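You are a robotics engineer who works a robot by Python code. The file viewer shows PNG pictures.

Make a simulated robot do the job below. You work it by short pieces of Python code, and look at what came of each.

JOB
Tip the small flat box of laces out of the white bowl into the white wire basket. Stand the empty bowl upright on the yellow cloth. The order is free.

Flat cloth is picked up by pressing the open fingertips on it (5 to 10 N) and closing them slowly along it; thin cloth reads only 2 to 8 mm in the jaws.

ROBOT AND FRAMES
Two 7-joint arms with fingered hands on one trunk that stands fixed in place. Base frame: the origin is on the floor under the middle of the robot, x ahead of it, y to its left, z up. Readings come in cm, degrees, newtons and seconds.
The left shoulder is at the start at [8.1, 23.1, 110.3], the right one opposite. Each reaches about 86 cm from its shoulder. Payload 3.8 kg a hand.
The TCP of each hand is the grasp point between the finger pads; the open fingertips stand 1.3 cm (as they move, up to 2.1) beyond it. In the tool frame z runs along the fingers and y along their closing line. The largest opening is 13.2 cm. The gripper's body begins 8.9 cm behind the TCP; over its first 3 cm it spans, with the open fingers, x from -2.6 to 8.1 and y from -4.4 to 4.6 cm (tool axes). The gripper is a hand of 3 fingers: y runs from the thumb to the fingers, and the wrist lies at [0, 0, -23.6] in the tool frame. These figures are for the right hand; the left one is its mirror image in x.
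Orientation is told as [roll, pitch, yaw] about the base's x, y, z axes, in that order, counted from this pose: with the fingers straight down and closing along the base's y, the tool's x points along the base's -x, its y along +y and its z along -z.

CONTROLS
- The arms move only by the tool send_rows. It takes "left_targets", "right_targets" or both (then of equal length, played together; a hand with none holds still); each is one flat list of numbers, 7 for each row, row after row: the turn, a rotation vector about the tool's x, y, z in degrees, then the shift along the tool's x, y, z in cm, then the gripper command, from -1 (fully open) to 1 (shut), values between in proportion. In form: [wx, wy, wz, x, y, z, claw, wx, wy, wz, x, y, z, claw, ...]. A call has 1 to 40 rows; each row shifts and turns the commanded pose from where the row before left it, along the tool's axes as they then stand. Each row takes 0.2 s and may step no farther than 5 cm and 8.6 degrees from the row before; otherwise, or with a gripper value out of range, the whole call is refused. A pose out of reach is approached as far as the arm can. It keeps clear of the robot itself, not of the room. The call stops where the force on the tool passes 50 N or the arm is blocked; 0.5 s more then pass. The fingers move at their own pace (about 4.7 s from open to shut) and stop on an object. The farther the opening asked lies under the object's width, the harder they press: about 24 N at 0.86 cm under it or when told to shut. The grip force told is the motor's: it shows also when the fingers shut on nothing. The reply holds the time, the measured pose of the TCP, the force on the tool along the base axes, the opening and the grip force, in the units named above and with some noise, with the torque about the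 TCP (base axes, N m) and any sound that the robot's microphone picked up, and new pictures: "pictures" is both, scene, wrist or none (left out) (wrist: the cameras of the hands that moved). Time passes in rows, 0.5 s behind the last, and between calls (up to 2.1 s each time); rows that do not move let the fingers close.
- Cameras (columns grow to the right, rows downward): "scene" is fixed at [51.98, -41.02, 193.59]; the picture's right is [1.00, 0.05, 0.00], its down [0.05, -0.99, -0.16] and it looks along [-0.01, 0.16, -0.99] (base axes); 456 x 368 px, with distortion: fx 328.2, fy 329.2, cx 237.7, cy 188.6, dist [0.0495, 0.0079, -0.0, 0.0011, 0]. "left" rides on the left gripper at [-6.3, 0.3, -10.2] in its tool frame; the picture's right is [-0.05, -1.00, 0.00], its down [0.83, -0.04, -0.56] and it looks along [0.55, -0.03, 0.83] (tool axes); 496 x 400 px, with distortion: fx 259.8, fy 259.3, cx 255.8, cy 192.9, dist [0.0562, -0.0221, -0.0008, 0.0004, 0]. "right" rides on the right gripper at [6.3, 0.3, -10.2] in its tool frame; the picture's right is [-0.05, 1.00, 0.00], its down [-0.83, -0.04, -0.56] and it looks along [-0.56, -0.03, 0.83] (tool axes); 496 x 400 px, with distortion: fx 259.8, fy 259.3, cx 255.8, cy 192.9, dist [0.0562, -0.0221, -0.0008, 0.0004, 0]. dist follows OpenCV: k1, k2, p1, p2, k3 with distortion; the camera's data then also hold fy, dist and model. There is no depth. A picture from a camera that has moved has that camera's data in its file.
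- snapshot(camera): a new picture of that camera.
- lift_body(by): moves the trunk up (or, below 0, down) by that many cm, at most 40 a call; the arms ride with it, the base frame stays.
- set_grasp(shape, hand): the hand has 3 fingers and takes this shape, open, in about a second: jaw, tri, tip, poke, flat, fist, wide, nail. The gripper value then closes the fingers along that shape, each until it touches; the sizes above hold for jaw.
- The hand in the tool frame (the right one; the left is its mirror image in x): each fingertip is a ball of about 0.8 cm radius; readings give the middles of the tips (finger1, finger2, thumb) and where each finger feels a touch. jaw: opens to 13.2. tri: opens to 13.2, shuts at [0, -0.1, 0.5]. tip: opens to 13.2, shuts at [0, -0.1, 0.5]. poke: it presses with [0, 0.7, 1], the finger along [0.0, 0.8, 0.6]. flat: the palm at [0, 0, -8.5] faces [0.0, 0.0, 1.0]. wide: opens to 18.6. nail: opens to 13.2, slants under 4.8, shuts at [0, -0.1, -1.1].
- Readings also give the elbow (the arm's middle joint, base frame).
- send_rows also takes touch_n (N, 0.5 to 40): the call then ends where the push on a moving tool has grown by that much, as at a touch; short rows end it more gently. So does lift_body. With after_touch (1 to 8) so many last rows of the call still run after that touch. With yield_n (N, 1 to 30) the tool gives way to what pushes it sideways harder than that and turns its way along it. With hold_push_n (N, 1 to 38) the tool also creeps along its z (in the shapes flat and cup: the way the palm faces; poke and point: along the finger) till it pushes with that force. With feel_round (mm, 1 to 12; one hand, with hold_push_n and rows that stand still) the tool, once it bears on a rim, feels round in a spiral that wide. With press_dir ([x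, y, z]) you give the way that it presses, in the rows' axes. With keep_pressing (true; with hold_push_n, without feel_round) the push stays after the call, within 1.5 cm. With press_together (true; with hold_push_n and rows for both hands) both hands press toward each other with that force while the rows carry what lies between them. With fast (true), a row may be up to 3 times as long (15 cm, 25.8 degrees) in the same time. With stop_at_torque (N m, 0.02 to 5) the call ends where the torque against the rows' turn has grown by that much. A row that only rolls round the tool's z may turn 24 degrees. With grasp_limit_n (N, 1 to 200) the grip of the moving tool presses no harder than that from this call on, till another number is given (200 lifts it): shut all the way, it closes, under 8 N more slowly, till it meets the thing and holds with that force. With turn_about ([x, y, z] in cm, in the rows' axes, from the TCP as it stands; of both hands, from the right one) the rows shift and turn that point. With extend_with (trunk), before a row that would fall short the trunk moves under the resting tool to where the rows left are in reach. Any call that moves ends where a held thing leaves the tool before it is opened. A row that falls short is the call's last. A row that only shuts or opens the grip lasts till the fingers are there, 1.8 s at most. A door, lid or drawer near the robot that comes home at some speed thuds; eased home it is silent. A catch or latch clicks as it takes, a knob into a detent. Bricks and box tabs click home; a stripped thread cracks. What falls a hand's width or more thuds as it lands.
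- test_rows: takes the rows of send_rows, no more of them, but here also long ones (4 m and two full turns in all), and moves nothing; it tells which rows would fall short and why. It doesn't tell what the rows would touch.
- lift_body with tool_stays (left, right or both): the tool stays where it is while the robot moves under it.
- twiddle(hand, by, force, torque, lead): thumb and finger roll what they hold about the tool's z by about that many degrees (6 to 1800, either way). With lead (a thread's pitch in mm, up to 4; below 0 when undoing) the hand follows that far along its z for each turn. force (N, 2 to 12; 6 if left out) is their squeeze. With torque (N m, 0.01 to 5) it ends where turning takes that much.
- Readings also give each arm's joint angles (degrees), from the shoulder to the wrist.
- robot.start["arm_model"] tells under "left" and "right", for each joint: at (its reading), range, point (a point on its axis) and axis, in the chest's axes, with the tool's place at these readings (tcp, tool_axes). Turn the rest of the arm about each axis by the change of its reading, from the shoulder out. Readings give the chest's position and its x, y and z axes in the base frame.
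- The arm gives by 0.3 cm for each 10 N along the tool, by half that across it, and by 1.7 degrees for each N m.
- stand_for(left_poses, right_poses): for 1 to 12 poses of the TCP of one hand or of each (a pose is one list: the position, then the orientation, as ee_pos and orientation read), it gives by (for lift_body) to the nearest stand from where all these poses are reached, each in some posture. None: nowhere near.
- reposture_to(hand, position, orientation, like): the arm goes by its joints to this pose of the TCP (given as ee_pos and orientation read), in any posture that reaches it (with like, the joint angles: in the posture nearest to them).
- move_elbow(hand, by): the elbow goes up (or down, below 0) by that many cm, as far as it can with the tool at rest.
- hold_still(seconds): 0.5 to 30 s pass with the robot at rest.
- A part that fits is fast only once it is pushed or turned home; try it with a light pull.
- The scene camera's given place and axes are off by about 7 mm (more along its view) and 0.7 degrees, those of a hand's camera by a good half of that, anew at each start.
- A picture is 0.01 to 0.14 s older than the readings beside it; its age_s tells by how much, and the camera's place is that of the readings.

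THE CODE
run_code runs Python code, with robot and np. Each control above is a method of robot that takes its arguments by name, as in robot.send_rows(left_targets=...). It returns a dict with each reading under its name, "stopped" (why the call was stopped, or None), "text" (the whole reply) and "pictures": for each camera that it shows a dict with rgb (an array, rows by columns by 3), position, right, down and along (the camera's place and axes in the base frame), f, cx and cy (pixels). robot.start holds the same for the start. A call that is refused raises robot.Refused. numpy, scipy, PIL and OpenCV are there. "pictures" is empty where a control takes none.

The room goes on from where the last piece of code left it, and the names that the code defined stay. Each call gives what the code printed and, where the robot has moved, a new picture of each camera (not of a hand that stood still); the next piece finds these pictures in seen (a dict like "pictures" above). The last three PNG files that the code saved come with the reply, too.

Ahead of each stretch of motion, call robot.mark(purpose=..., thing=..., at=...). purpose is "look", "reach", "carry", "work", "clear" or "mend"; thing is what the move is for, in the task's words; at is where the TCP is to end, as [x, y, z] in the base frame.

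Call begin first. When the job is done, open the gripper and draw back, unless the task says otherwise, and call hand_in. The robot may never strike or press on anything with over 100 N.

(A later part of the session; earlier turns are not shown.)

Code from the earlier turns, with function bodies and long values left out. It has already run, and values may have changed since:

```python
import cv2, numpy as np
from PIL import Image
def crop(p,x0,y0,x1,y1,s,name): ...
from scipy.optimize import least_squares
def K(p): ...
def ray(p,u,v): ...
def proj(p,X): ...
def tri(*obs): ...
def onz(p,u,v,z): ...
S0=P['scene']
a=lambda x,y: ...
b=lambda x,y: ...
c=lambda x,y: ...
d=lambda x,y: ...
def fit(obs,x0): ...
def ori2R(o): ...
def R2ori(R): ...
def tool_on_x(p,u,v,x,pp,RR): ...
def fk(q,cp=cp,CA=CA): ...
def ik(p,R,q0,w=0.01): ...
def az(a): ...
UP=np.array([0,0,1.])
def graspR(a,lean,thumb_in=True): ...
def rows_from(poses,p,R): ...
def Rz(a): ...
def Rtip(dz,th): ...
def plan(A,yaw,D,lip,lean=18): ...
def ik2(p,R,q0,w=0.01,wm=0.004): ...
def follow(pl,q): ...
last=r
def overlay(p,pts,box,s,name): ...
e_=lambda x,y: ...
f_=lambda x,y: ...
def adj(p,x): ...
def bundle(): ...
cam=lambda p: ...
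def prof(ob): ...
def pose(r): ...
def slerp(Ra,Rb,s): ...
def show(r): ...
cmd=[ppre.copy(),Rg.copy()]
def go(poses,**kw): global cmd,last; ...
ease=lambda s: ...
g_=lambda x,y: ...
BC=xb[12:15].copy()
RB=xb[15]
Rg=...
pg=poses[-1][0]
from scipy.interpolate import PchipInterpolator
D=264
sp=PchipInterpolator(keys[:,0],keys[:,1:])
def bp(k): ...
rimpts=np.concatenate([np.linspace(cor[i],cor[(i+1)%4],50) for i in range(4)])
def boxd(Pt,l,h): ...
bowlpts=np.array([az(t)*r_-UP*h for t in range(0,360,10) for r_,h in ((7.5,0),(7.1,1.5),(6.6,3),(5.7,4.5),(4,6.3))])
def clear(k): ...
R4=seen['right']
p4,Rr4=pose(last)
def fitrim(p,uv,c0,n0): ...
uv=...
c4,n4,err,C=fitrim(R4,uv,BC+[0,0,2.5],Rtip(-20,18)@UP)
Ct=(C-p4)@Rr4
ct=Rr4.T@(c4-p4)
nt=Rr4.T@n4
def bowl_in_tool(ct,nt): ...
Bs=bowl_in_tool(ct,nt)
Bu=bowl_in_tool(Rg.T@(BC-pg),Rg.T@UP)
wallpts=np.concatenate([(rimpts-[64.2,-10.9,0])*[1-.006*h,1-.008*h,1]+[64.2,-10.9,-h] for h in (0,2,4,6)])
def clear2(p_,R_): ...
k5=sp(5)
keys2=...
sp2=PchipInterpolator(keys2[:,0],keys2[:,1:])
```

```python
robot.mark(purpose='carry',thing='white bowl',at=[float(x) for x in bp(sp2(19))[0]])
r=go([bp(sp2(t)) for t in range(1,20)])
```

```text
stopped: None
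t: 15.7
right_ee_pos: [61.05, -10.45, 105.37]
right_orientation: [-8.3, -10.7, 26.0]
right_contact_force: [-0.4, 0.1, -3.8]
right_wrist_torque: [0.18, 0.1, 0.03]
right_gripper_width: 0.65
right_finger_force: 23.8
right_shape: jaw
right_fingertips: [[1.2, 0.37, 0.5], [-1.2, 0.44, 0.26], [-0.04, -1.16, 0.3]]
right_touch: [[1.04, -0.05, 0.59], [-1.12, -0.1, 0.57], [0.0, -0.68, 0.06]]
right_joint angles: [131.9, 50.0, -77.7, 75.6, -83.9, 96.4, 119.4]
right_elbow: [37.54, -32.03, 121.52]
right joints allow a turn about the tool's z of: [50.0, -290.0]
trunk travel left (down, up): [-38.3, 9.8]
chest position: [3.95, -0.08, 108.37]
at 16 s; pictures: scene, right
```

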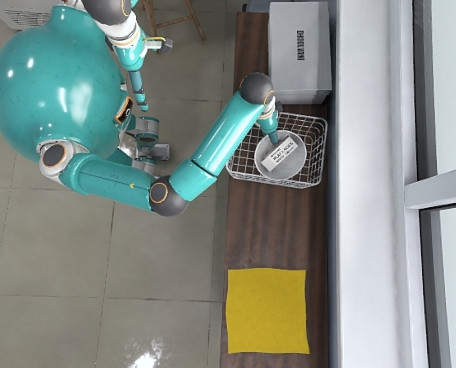

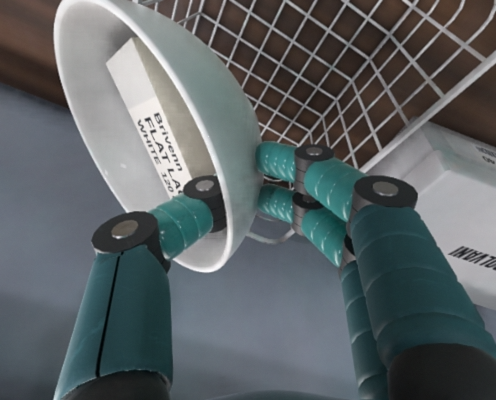

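```python
robot.mark(purpose='work',thing='white bowl: tip the box of laces into the white wire basket',at=[float(x) for x in bp(sp2(43))[0]])
r=go([bp(sp2(t)) for t in range(20,44)])
```

```text
stopped: None
t: 20.9
right_ee_pos: [61.37, -11.18, 104.77]
right_orientation: [77.6, -25.3, -11.5]
right_contact_force: [-0.1, 0.0, -3.2]
right_wrist_torque: [-0.11, 0.07, 0.01]
right_gripper_width: 0.67
right_finger_force: 23.3
right_shape: jaw
right_fingertips: [[1.16, 0.5, 0.38], [-1.17, 0.41, 0.36], [0.05, -1.03, 0.28]]
right_touch: [[1.1, 0.32, 0.15], [-1.11, 0.29, -0.07], [-0.05, -0.46, 0.14]]
right_joint angles: [78.0, 70.2, -37.5, 91.6, -39.1, 43.8, 94.8]
right_elbow: [29.26, -47.96, 103.78]
right joints allow a turn about the tool's z of: [140.0, -280.0]
trunk travel left (down, up): [-38.3, 9.8]
chest position: [3.93, -0.07, 108.23]
at 21 s; pictures: scene, right
```

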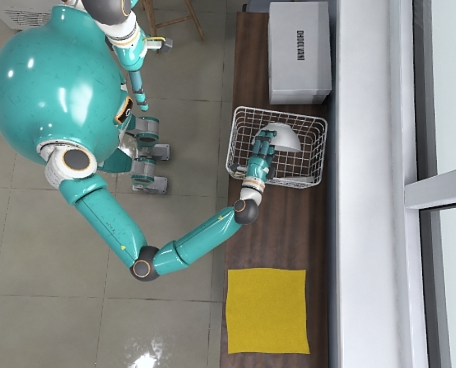

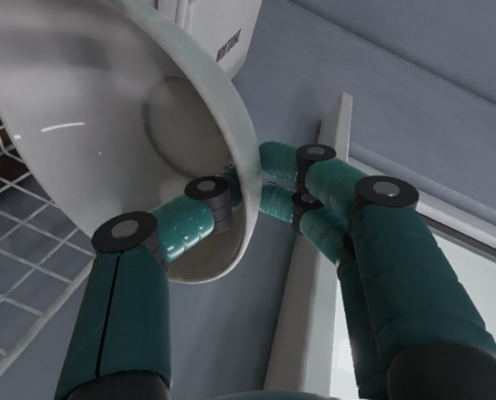

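```python
R5=seen['right'];S5=seen['scene'];p5,Rr5=pose(last)
crop(S5,215,95,340,205,8,'a.png')
im=np.clip((R5['rgb']/255.)**.6*255,0,255).astype(np.uint8);Image.fromarray(im[:300,:300]).resize((1200,1200),Image.BICUBIC).save('b.png')
print({k:v for k,v in last.items() if 'sound' in k})
```

```text
{}
at 21 s; pictures: a.png, b.png
```

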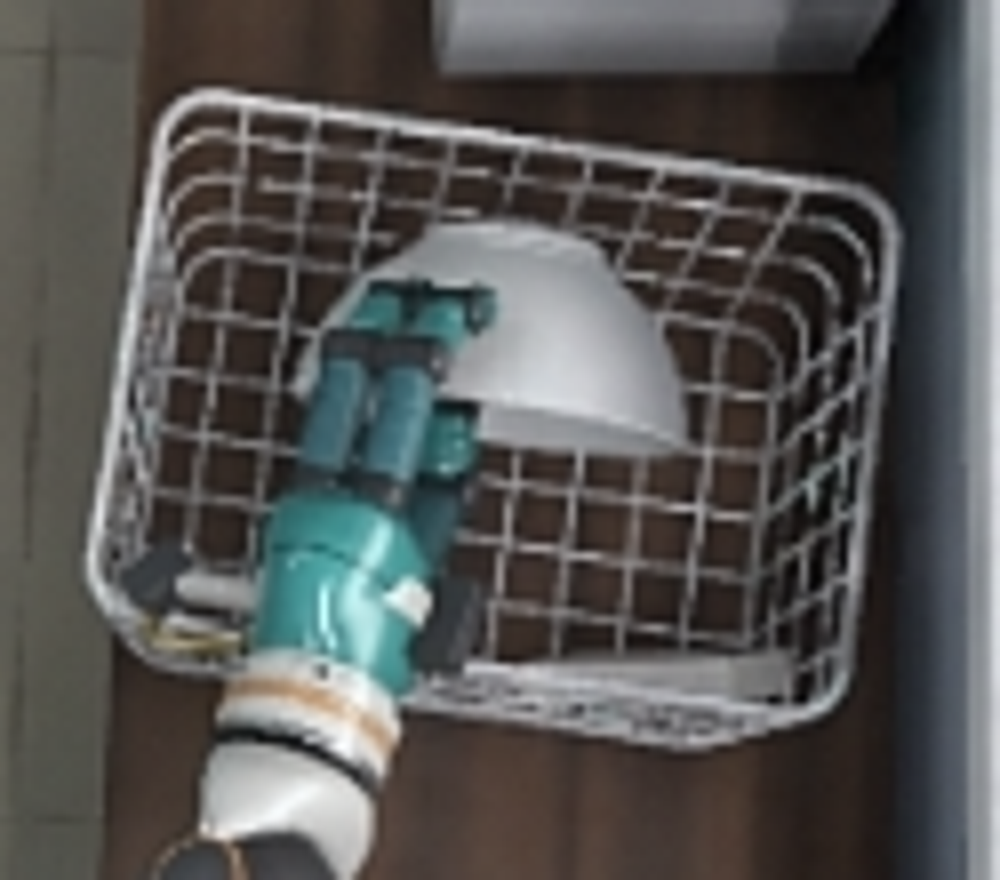

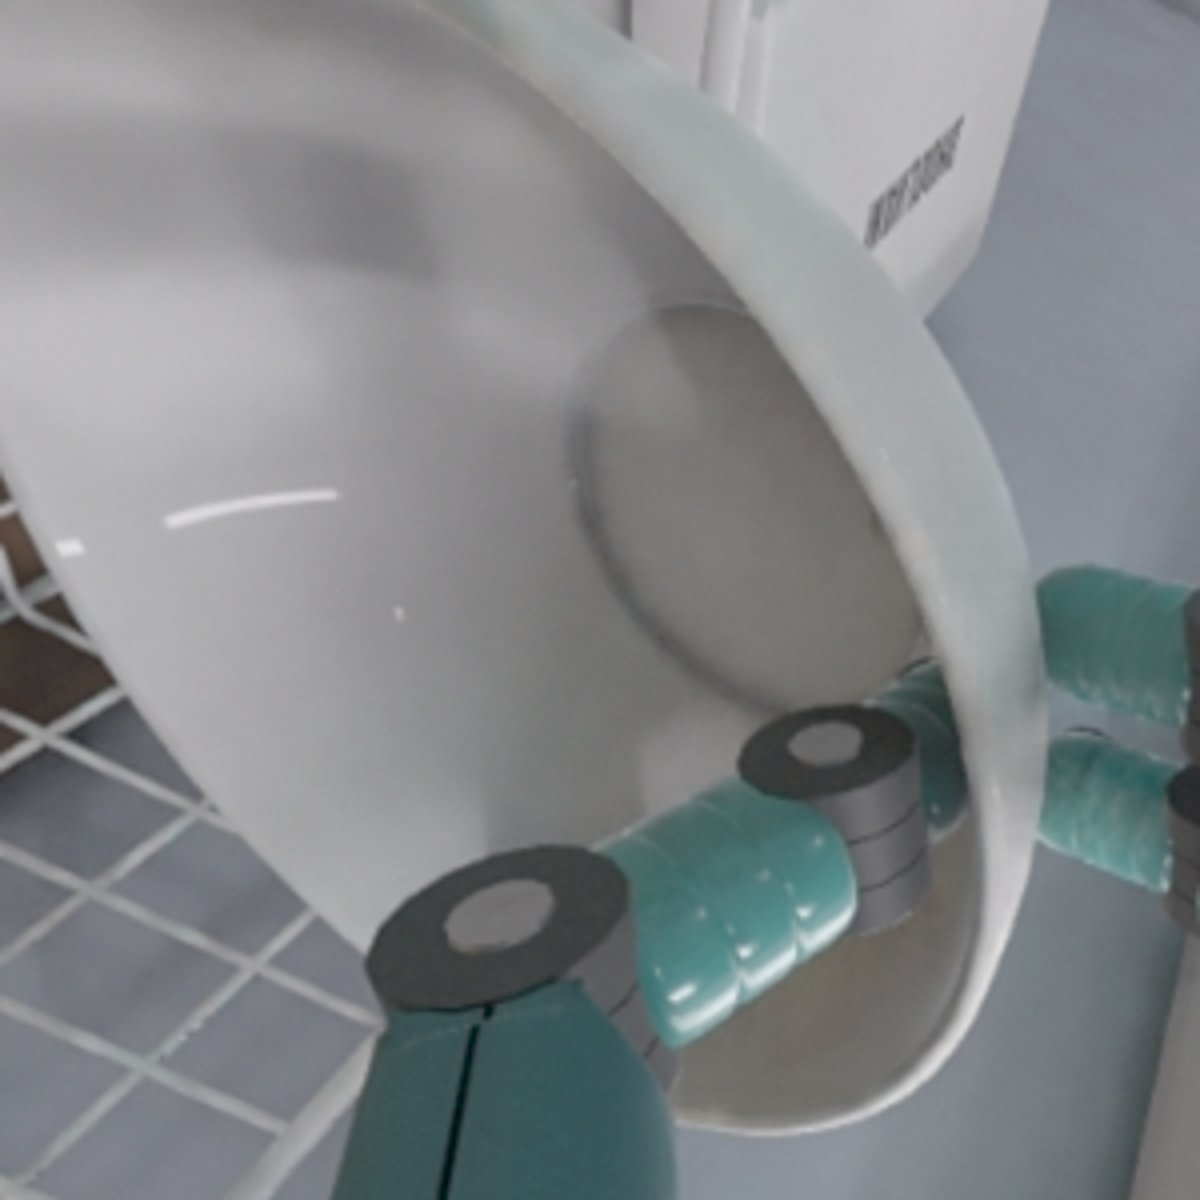

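```python
uv=[((x+.5)/4-.5,(y+.5)/4-.5) for x,y in [(10,460),(110,650),(240,820),(360,938),(700,1120),(800,1124),(920,1075),(985,950),(990,800),(945,610),(850,410),(730,250),(590,115),(450,10)]]
c5,n5,err,C=fitrim(R5,uv,p5+Rr5@Rg.T@(BC-pg),Rr5@Rg.T@UP)
print(c5,n5,err,'tilt',np.degrees(np.arccos(n5[2])));print('in tool',Rr5.T@(c5-p5),Rr5.T@n5)
Ct=(C-p5)@Rr5;print('rim nearest',Ct[np.argmin(np.linalg.norm(Ct,axis=1))])
Bu=bowl_in_tool(Rr5.T@(c5-p5),Rr5.T@n5)
CL=np.array([64.4,-62.7,BC[2]+.2]);A2=160
Rf=graspR(A2,42);pf=CL-Rf@ct;print('pf',pf)
# keys: t, TCP, azimuth, lean, tip
keys3=np.array([[0,*cmd[0],110,25,sp2(43)[4]],
[3,61.3,-9.9,104.9,110,25,90],
[8,61.4,-8.8,105.6,111,26,62],
[13,61,-10.5,106.3,116,29,32],
[18,60.3,-18,106.3,127,35,10],
[23,59.5,-32,104.8,141,40,1],
[28,58.6,-47,99,153,42,0],
[33,58,pf[1]+2,92,159,42,0],
[37,pf[0],pf[1],pf[2]+3,A2,42,0]])
sp3=PchipInterpolator(keys3[:,0],keys3[:,1:])
hp=lambda k:(np.array(k[:3]),Rtip(D,k[5])@graspR(k[3],k[4]),1)
poses=[hp(sp3(t)) for t in range(1,38)]
for t in range(0,37,2): print(t,poses[t][0].round(1),*clear2(*poses[t][:2]),'wrist',(poses[t][0]-23.6*poses[t][1][:,2]).round())
rw=np.array(rows_from(poses,*cmd)).reshape(-1,7);print(np.linalg.norm(rw[:,:3],axis=1).round(1),np.linalg.norm(rw[:,3:6],axis=1).round(1))
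print(robot.test_rows(right_targets=rows_from(poses+[(pf,Rf,1)],*cmd))['text'])
```

```text
[ 64.15514852 -12.05458362  98.40034081] [-0.11279748 -0.97418392 -0.19555671] 0.471741132269001 tilt 101.27724679275786
in tool [ 0.09703005 -6.90108764  1.2083383 ] [ 0.00791183 -0.41742662 -0.90867619]
rim nearest [ 0.00620304 -0.25127666 -1.84723506]
pf [ 57.88510744 -60.71004262  84.33276786]
0 [ 61.2 -10.6 104.8] [5.2 6.4 9.1 3.4 4.8] lip [64.4 -7.3 91.7] tilt 113 wrist [ 55. -32. 111.]
2 [ 61.3  -9.9 104.9] [ 6.6  7.7 10.8  3.4  5.3] lip [64.3 -8.4 91.4] tilt 105 wrist [ 55. -31. 114.]
4 [ 61.4  -9.3 105.1] [ 8.7  9.1 13.2  4.   6.4] lip [ 64.1 -10.3  91.5] tilt 95 wrist [ 55. -28. 118.]
6 [ 61.4  -8.9 105.4] [11.2 10.4 15.9  5.4  5.3] lip [ 65.3 -12.7  92.3] tilt 83 wrist [ 55. -25. 122.]
8 [ 61.4  -8.9 105.8] [13.8 11.7 18.4  5.9  3.2] lip [ 65.2 -15.5  93.8] tilt 70 wrist [ 55. -21. 125.]
10 [ 61.2  -9.5 106.1] [16.3 13.2 20.6  3.2  3.7] lip [ 65.2 -18.7  96.1] tilt 56 wrist [ 55. -16. 128.]
12 [ 61.  -10.5 106.3] [18.  14.6 21.4  3.5  4.4] lip [ 65.4 -21.6  98.6] tilt 44 wrist [ 55. -13. 129.]
14 [ 60.8 -12.6 106.3] [17.5 13.7 21.1  3.8  5. ] lip [ 65.9 -24.8 101.2] tilt 31 wrist [ 54. -10. 129.]
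16 [ 60.5 -16.1 106.3] [16.8 12.7 20.3  4.8  6.7] lip [ 65.3 -28.8 103.8] tilt 20 wrist [ 53. -10. 128.]
18 [ 60.1 -20.2 106.2] [16.2 11.6 19.2  6.6  7.6] lip [ 66.1 -32.8 105.5] tilt 12 wrist [ 51. -12. 126.]
20 [ 59.8 -25.9 105.7] [15.5 10.1 17.4  8.1  9.5] lip [ 68.2 -37.4 106.4] tilt 6 wrist [ 49. -17. 125.]
22 [ 59.5 -32.  104.8] [14.7 10.1 17.  11.7 12.7] lip [ 68.9 -42.5 106.4] tilt 3 wrist [ 48. -23. 123.]
24 [ 59.1 -38.1 103. ] [15.9 13.4 18.  15.4 16.1] lip [ 70.4 -46.8 105. ] tilt 1 wrist [ 46. -30. 121.]
26 [ 58.8 -44.2 100.3] [19.3 18.3 20.4 19.5 20.1] lip [ 72.4 -47.  102.5] tilt 0 wrist [ 45. -37. 118.]
28 [ 58.5 -49.8  97.7] [23.8 23.2 23.9 23.8 24.1] lip [ 70.1 -47.1  99.9] tilt 0 wrist [ 44. -43. 115.]
30 [ 58.2 -55.3  94.8] [28.8 28.6 28.2 28.5 28.8] lip [ 69.7 -52.   97. ] tilt 0 wrist [ 44. -49. 112.]
32 [ 58.  -58.7  92. ] [31.9 32.1 31.  31.6 31.9] lip [ 69.4 -55.2  94.2] tilt 0 wrist [ 43. -53. 110.]
34 [ 57.9 -60.1  89.6] [33.2 33.7 31.9 33.1 33.2] lip [ 69.3 -56.4  91.8] tilt 0 wrist [ 43. -55. 107.]
36 [ 57.9 -60.7  87.3] [33.8 34.6 32.1 33.8 34. ] lip [ 69.2 -57.   89.5] tilt 0 wrist [ 43. -55. 105.]
[3.3 3.8 4.2 4.9 5.6 6.  6.2 6.2 6.4 6.8 6.9 6.7 6.3 6.2 6.4 6.2 5.7 4.8
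 4.3 4.3 4.  3.6 3.  2.8 2.8 2.6 2.3 1.9 1.6 1.5 1.3 1.  0.6 0.4 0.3 0.2
 0.1] [0.4 0.4 0.3 0.3 0.3 0.3 0.2 0.2 0.2 0.3 0.4 0.5 0.5 0.8 1.3 1.6 1.8 1.9
 2.2 2.7 3.  3.1 3.  3.1 3.3 3.4 3.3 3.1 3.1 3.2 3.  2.6 1.9 1.5 1.4 1.2
 1.1]
every row is in reach
right fingertips at the last pose, as now bent (base frame): [[57.4, -61.8, 83.7], [58.3, -59.6, 83.8], [58.8, -61.0, 85.0]]
at 21 s; pictures: scene
```

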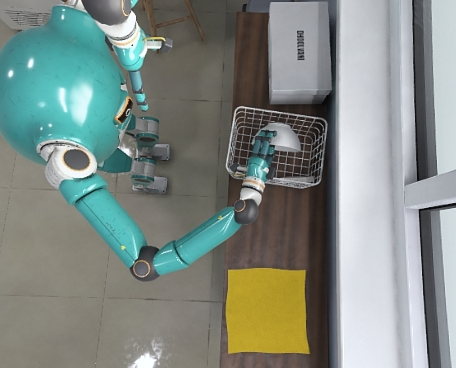

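```python
robot.mark(purpose='carry',thing='empty white bowl onto the yellow cloth',at=[float(x) for x in pf])
r=go(poses)
R6=robot.snapshot(camera='right')['pictures']['right'];p6,Rr6=pose(last)
crop(R6,20,0,280,290,4,'a.png')
```

```text
stopped: None
t: 29.3
right_ee_pos: [58.0, -60.69, 87.46]
right_orientation: [-42.1, 0.2, 69.9]
right_contact_force: [-0.1, 0.6, -2.8]
right_wrist_torque: [0.1, 0.2, 0.0]
right_gripper_width: 0.67
right_finger_force: 23.6
right_shape: jaw
right_fingertips: [[1.16, 0.5, 0.38], [-1.18, 0.37, 0.35], [-0.01, -1.19, 0.26]]
right_touch: [[1.04, -0.03, 0.6], [-1.1, -0.18, 0.6], [0.0, -0.7, 0.01]]
right_joint angles: [102.0, 107.3, -98.6, 92.9, -106.7, 31.2, 46.8]
right_elbow: [15.52, -54.29, 116.09]
right joints allow a turn about the tool's z of: [120.0, -220.0]
trunk travel left (down, up): [-38.3, 9.8]
chest position: [3.93, -0.08, 108.22]
at 29 s; pictures: scene, right, a.png
```

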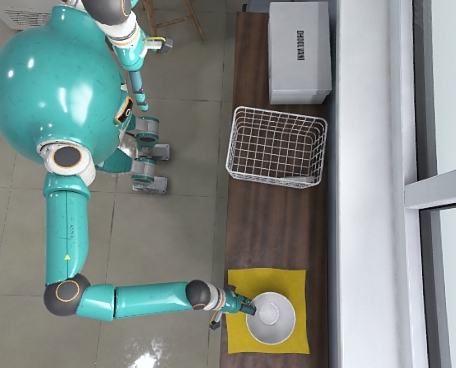

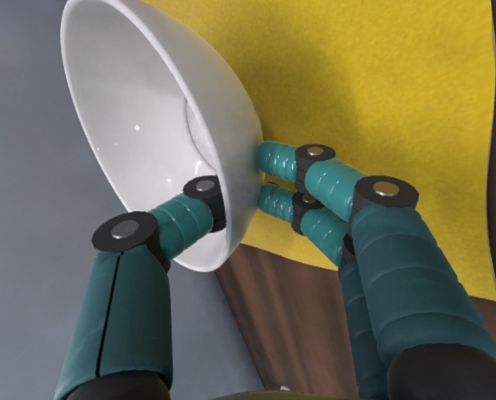

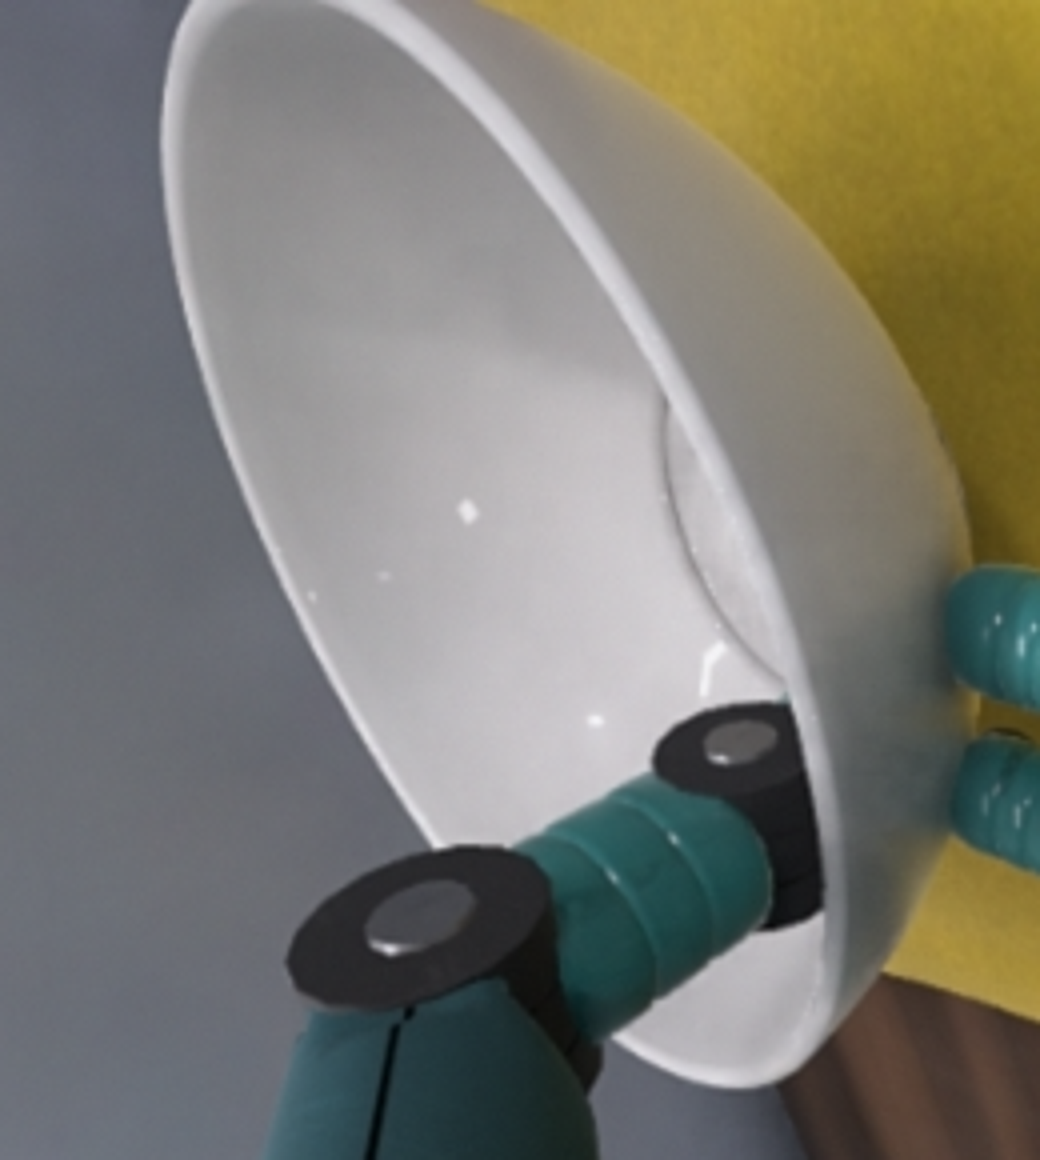

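```python
zs=[2.4,1.8,1.3,.9,.6,.4,.2,0,-.15,-.3]
r=go([(pf+UP*z,Rf,1) for z in zs],touch_n=3)
```

```text
stopped: None
t: 31.7
right_ee_pos: [57.97, -60.76, 84.46]
right_orientation: [-42.4, 0.0, 69.8]
right_contact_force: [-0.6, -0.5, -0.2]
right_wrist_torque: [0.07, 0.15, 0.03]
right_gripper_width: 0.67
right_finger_force: 23.7
right_shape: jaw
right_fingertips: [[1.16, 0.5, 0.38], [-1.18, 0.37, 0.35], [0.06, -1.24, 0.24]]
right_touch: [[1.13, 0.02, 0.55], [-1.11, -0.07, 0.42], [0.0, -0.7, 0.03]]
right_joint angles: [98.3, 105.0, -99.8, 91.9, -111.9, 26.9, 52.7]
right_elbow: [16.31, -54.37, 115.11]
right joints allow a turn about the tool's z of: [120.0, -220.0]
trunk travel left (down, up): [-38.3, 9.9]
chest position: [3.91, -0.06, 108.23]
at 32 s; pictures: scene, right
```

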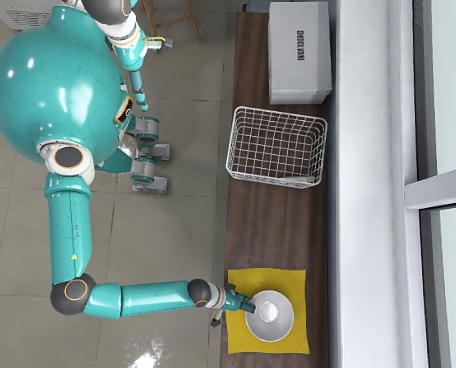

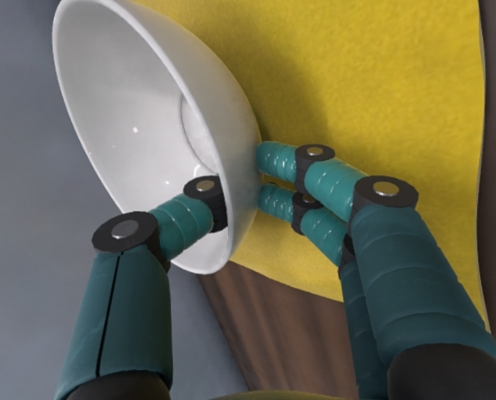

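```python
pc=cmd[0].copy();w=np.cos(np.radians(25))*UP+np.sin(np.radians(25))*az(A2)
pe=pc+w*22
robot.mark(purpose='clear',thing='white bowl',at=[float(x) for x in pe])
n=18
poses=[(pc,Rf,.5)]
r=go(poses)
if r['right_gripper_width']>2.4:
    r=go([(pc+w*22*ease(i/n),Rf,.5 if 22*ease(i/n)<4 else -1) for i in range(1,n+1)])
S7=robot.snapshot(camera='scene')['pictures']['scene']
Image.fromarray(np.hstack([S0['rgb'][80:368,210:345],S7['rgb'][80:368,210:345]])).resize((1080,1152),Image.BICUBIC).save('a.png')
```

```text
stopped: None
t: 33.8
right_ee_pos: [57.92, -60.75, 84.22]
right_orientation: [-42.4, 0.0, 69.8]
right_contact_force: [0.0, -0.3, 0.9]
right_mean force: [0.05, 0.12, 0.11]
right_wrist_torque: [0.02, -0.01, 0.01]
right_gripper_width: 3.23
right_finger_force: 0.1
right_shape: jaw
right_fingertips: [[1.19, 2.45, 0.49], [-1.15, 2.41, 0.52], [0.02, -2.4, 0.46]]
right_joint angles: [98.1, 104.9, -99.8, 91.9, -112.3, 26.6, 53.2]
right_elbow: [16.45, -54.29, 115.37]
right joints allow a turn about the tool's z of: [120.0, -220.0]
trunk travel left (down, up): [-38.3, 9.9]
chest position: [3.91, -0.06, 108.22]
stopped: None
t: 37.5
right_ee_pos: [49.08, -57.58, 103.97]
right_orientation: [-42.3, 0.0, 69.8]
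right_contact_force: [-0.5, -0.7, 0.8]
right_wrist_torque: [-0.01, 0.01, -0.01]
right_gripper_width: 13.07
right_finger_force: 0.0
right_shape: jaw
right_fingertips: [[1.18, 7.4, 0.47], [-1.2, 7.42, 0.59], [-0.01, -7.47, 0.43]]
right_joint angles: [112.5, 126.9, -80.6, 110.3, -94.6, 58.1, 35.7]
right_elbow: [4.29, -54.18, 118.39]
right joints allow a turn about the tool's z of: [130.0, -200.0]
trunk travel left (down, up): [-38.3, 9.9]
chest position: [3.9, -0.06, 108.26]
at 38 s; pictures: scene, right, a.png
```

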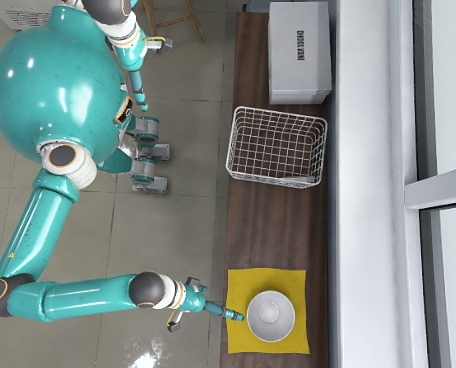

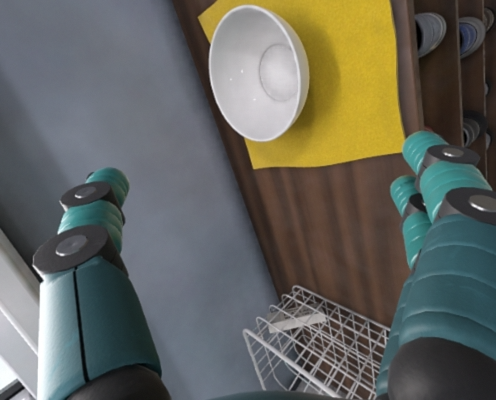

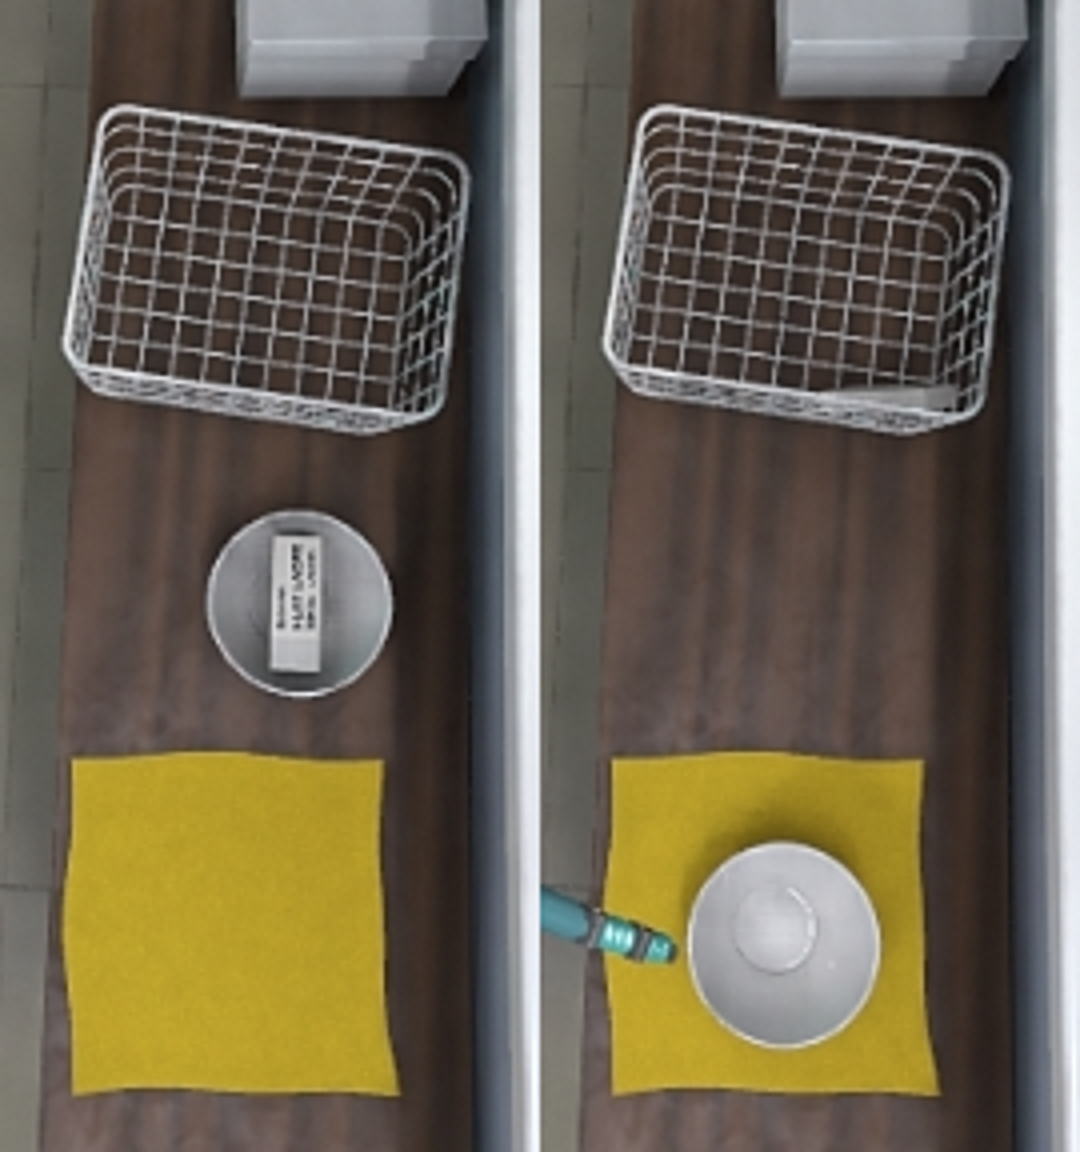

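```python
R7=seen['right'];crop(R7,235,275,395,400,7,'a.png');crop(S7,270,160,335,200,14,'b.png')
```

```text
at 38 s; pictures: a.png, b.png
```

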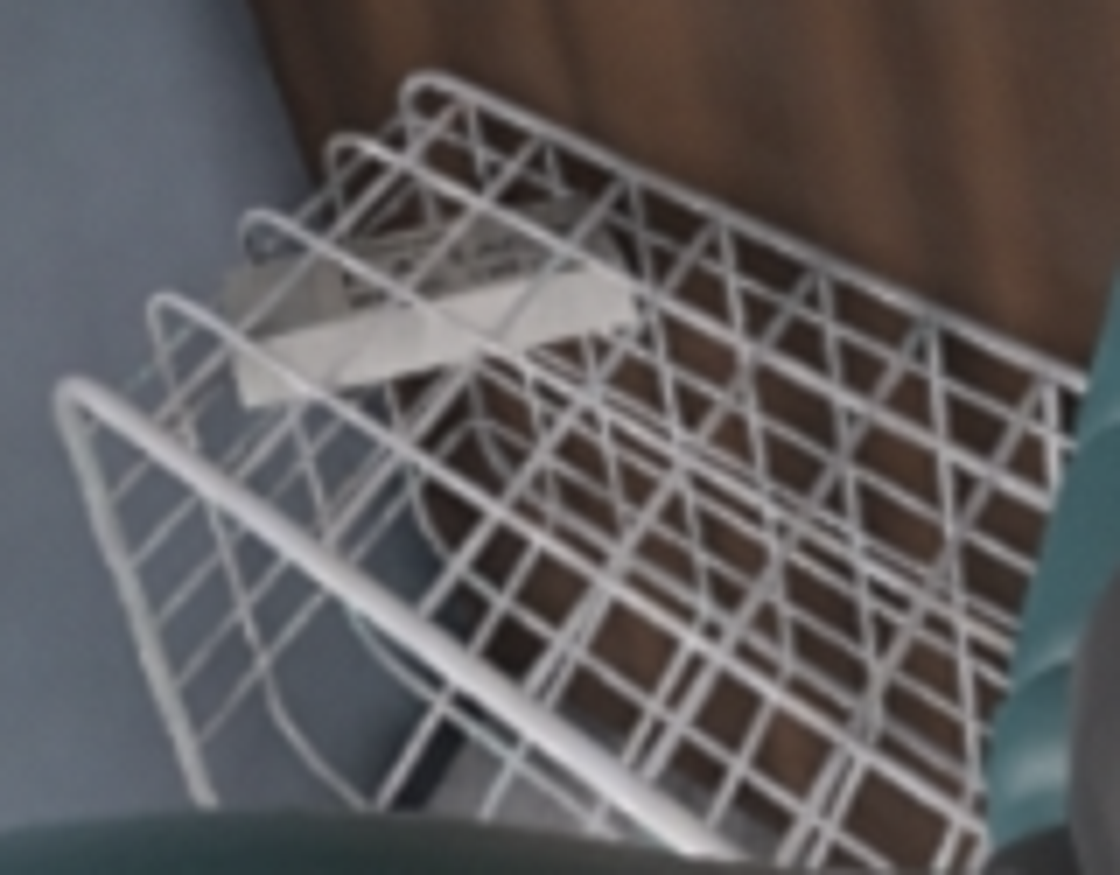

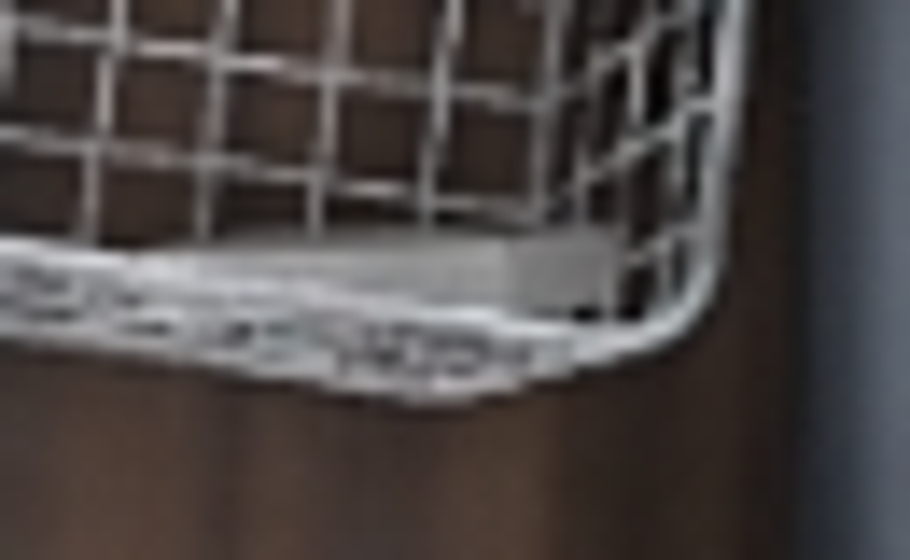

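Request:
hand_in()

```text
Handed in.
```

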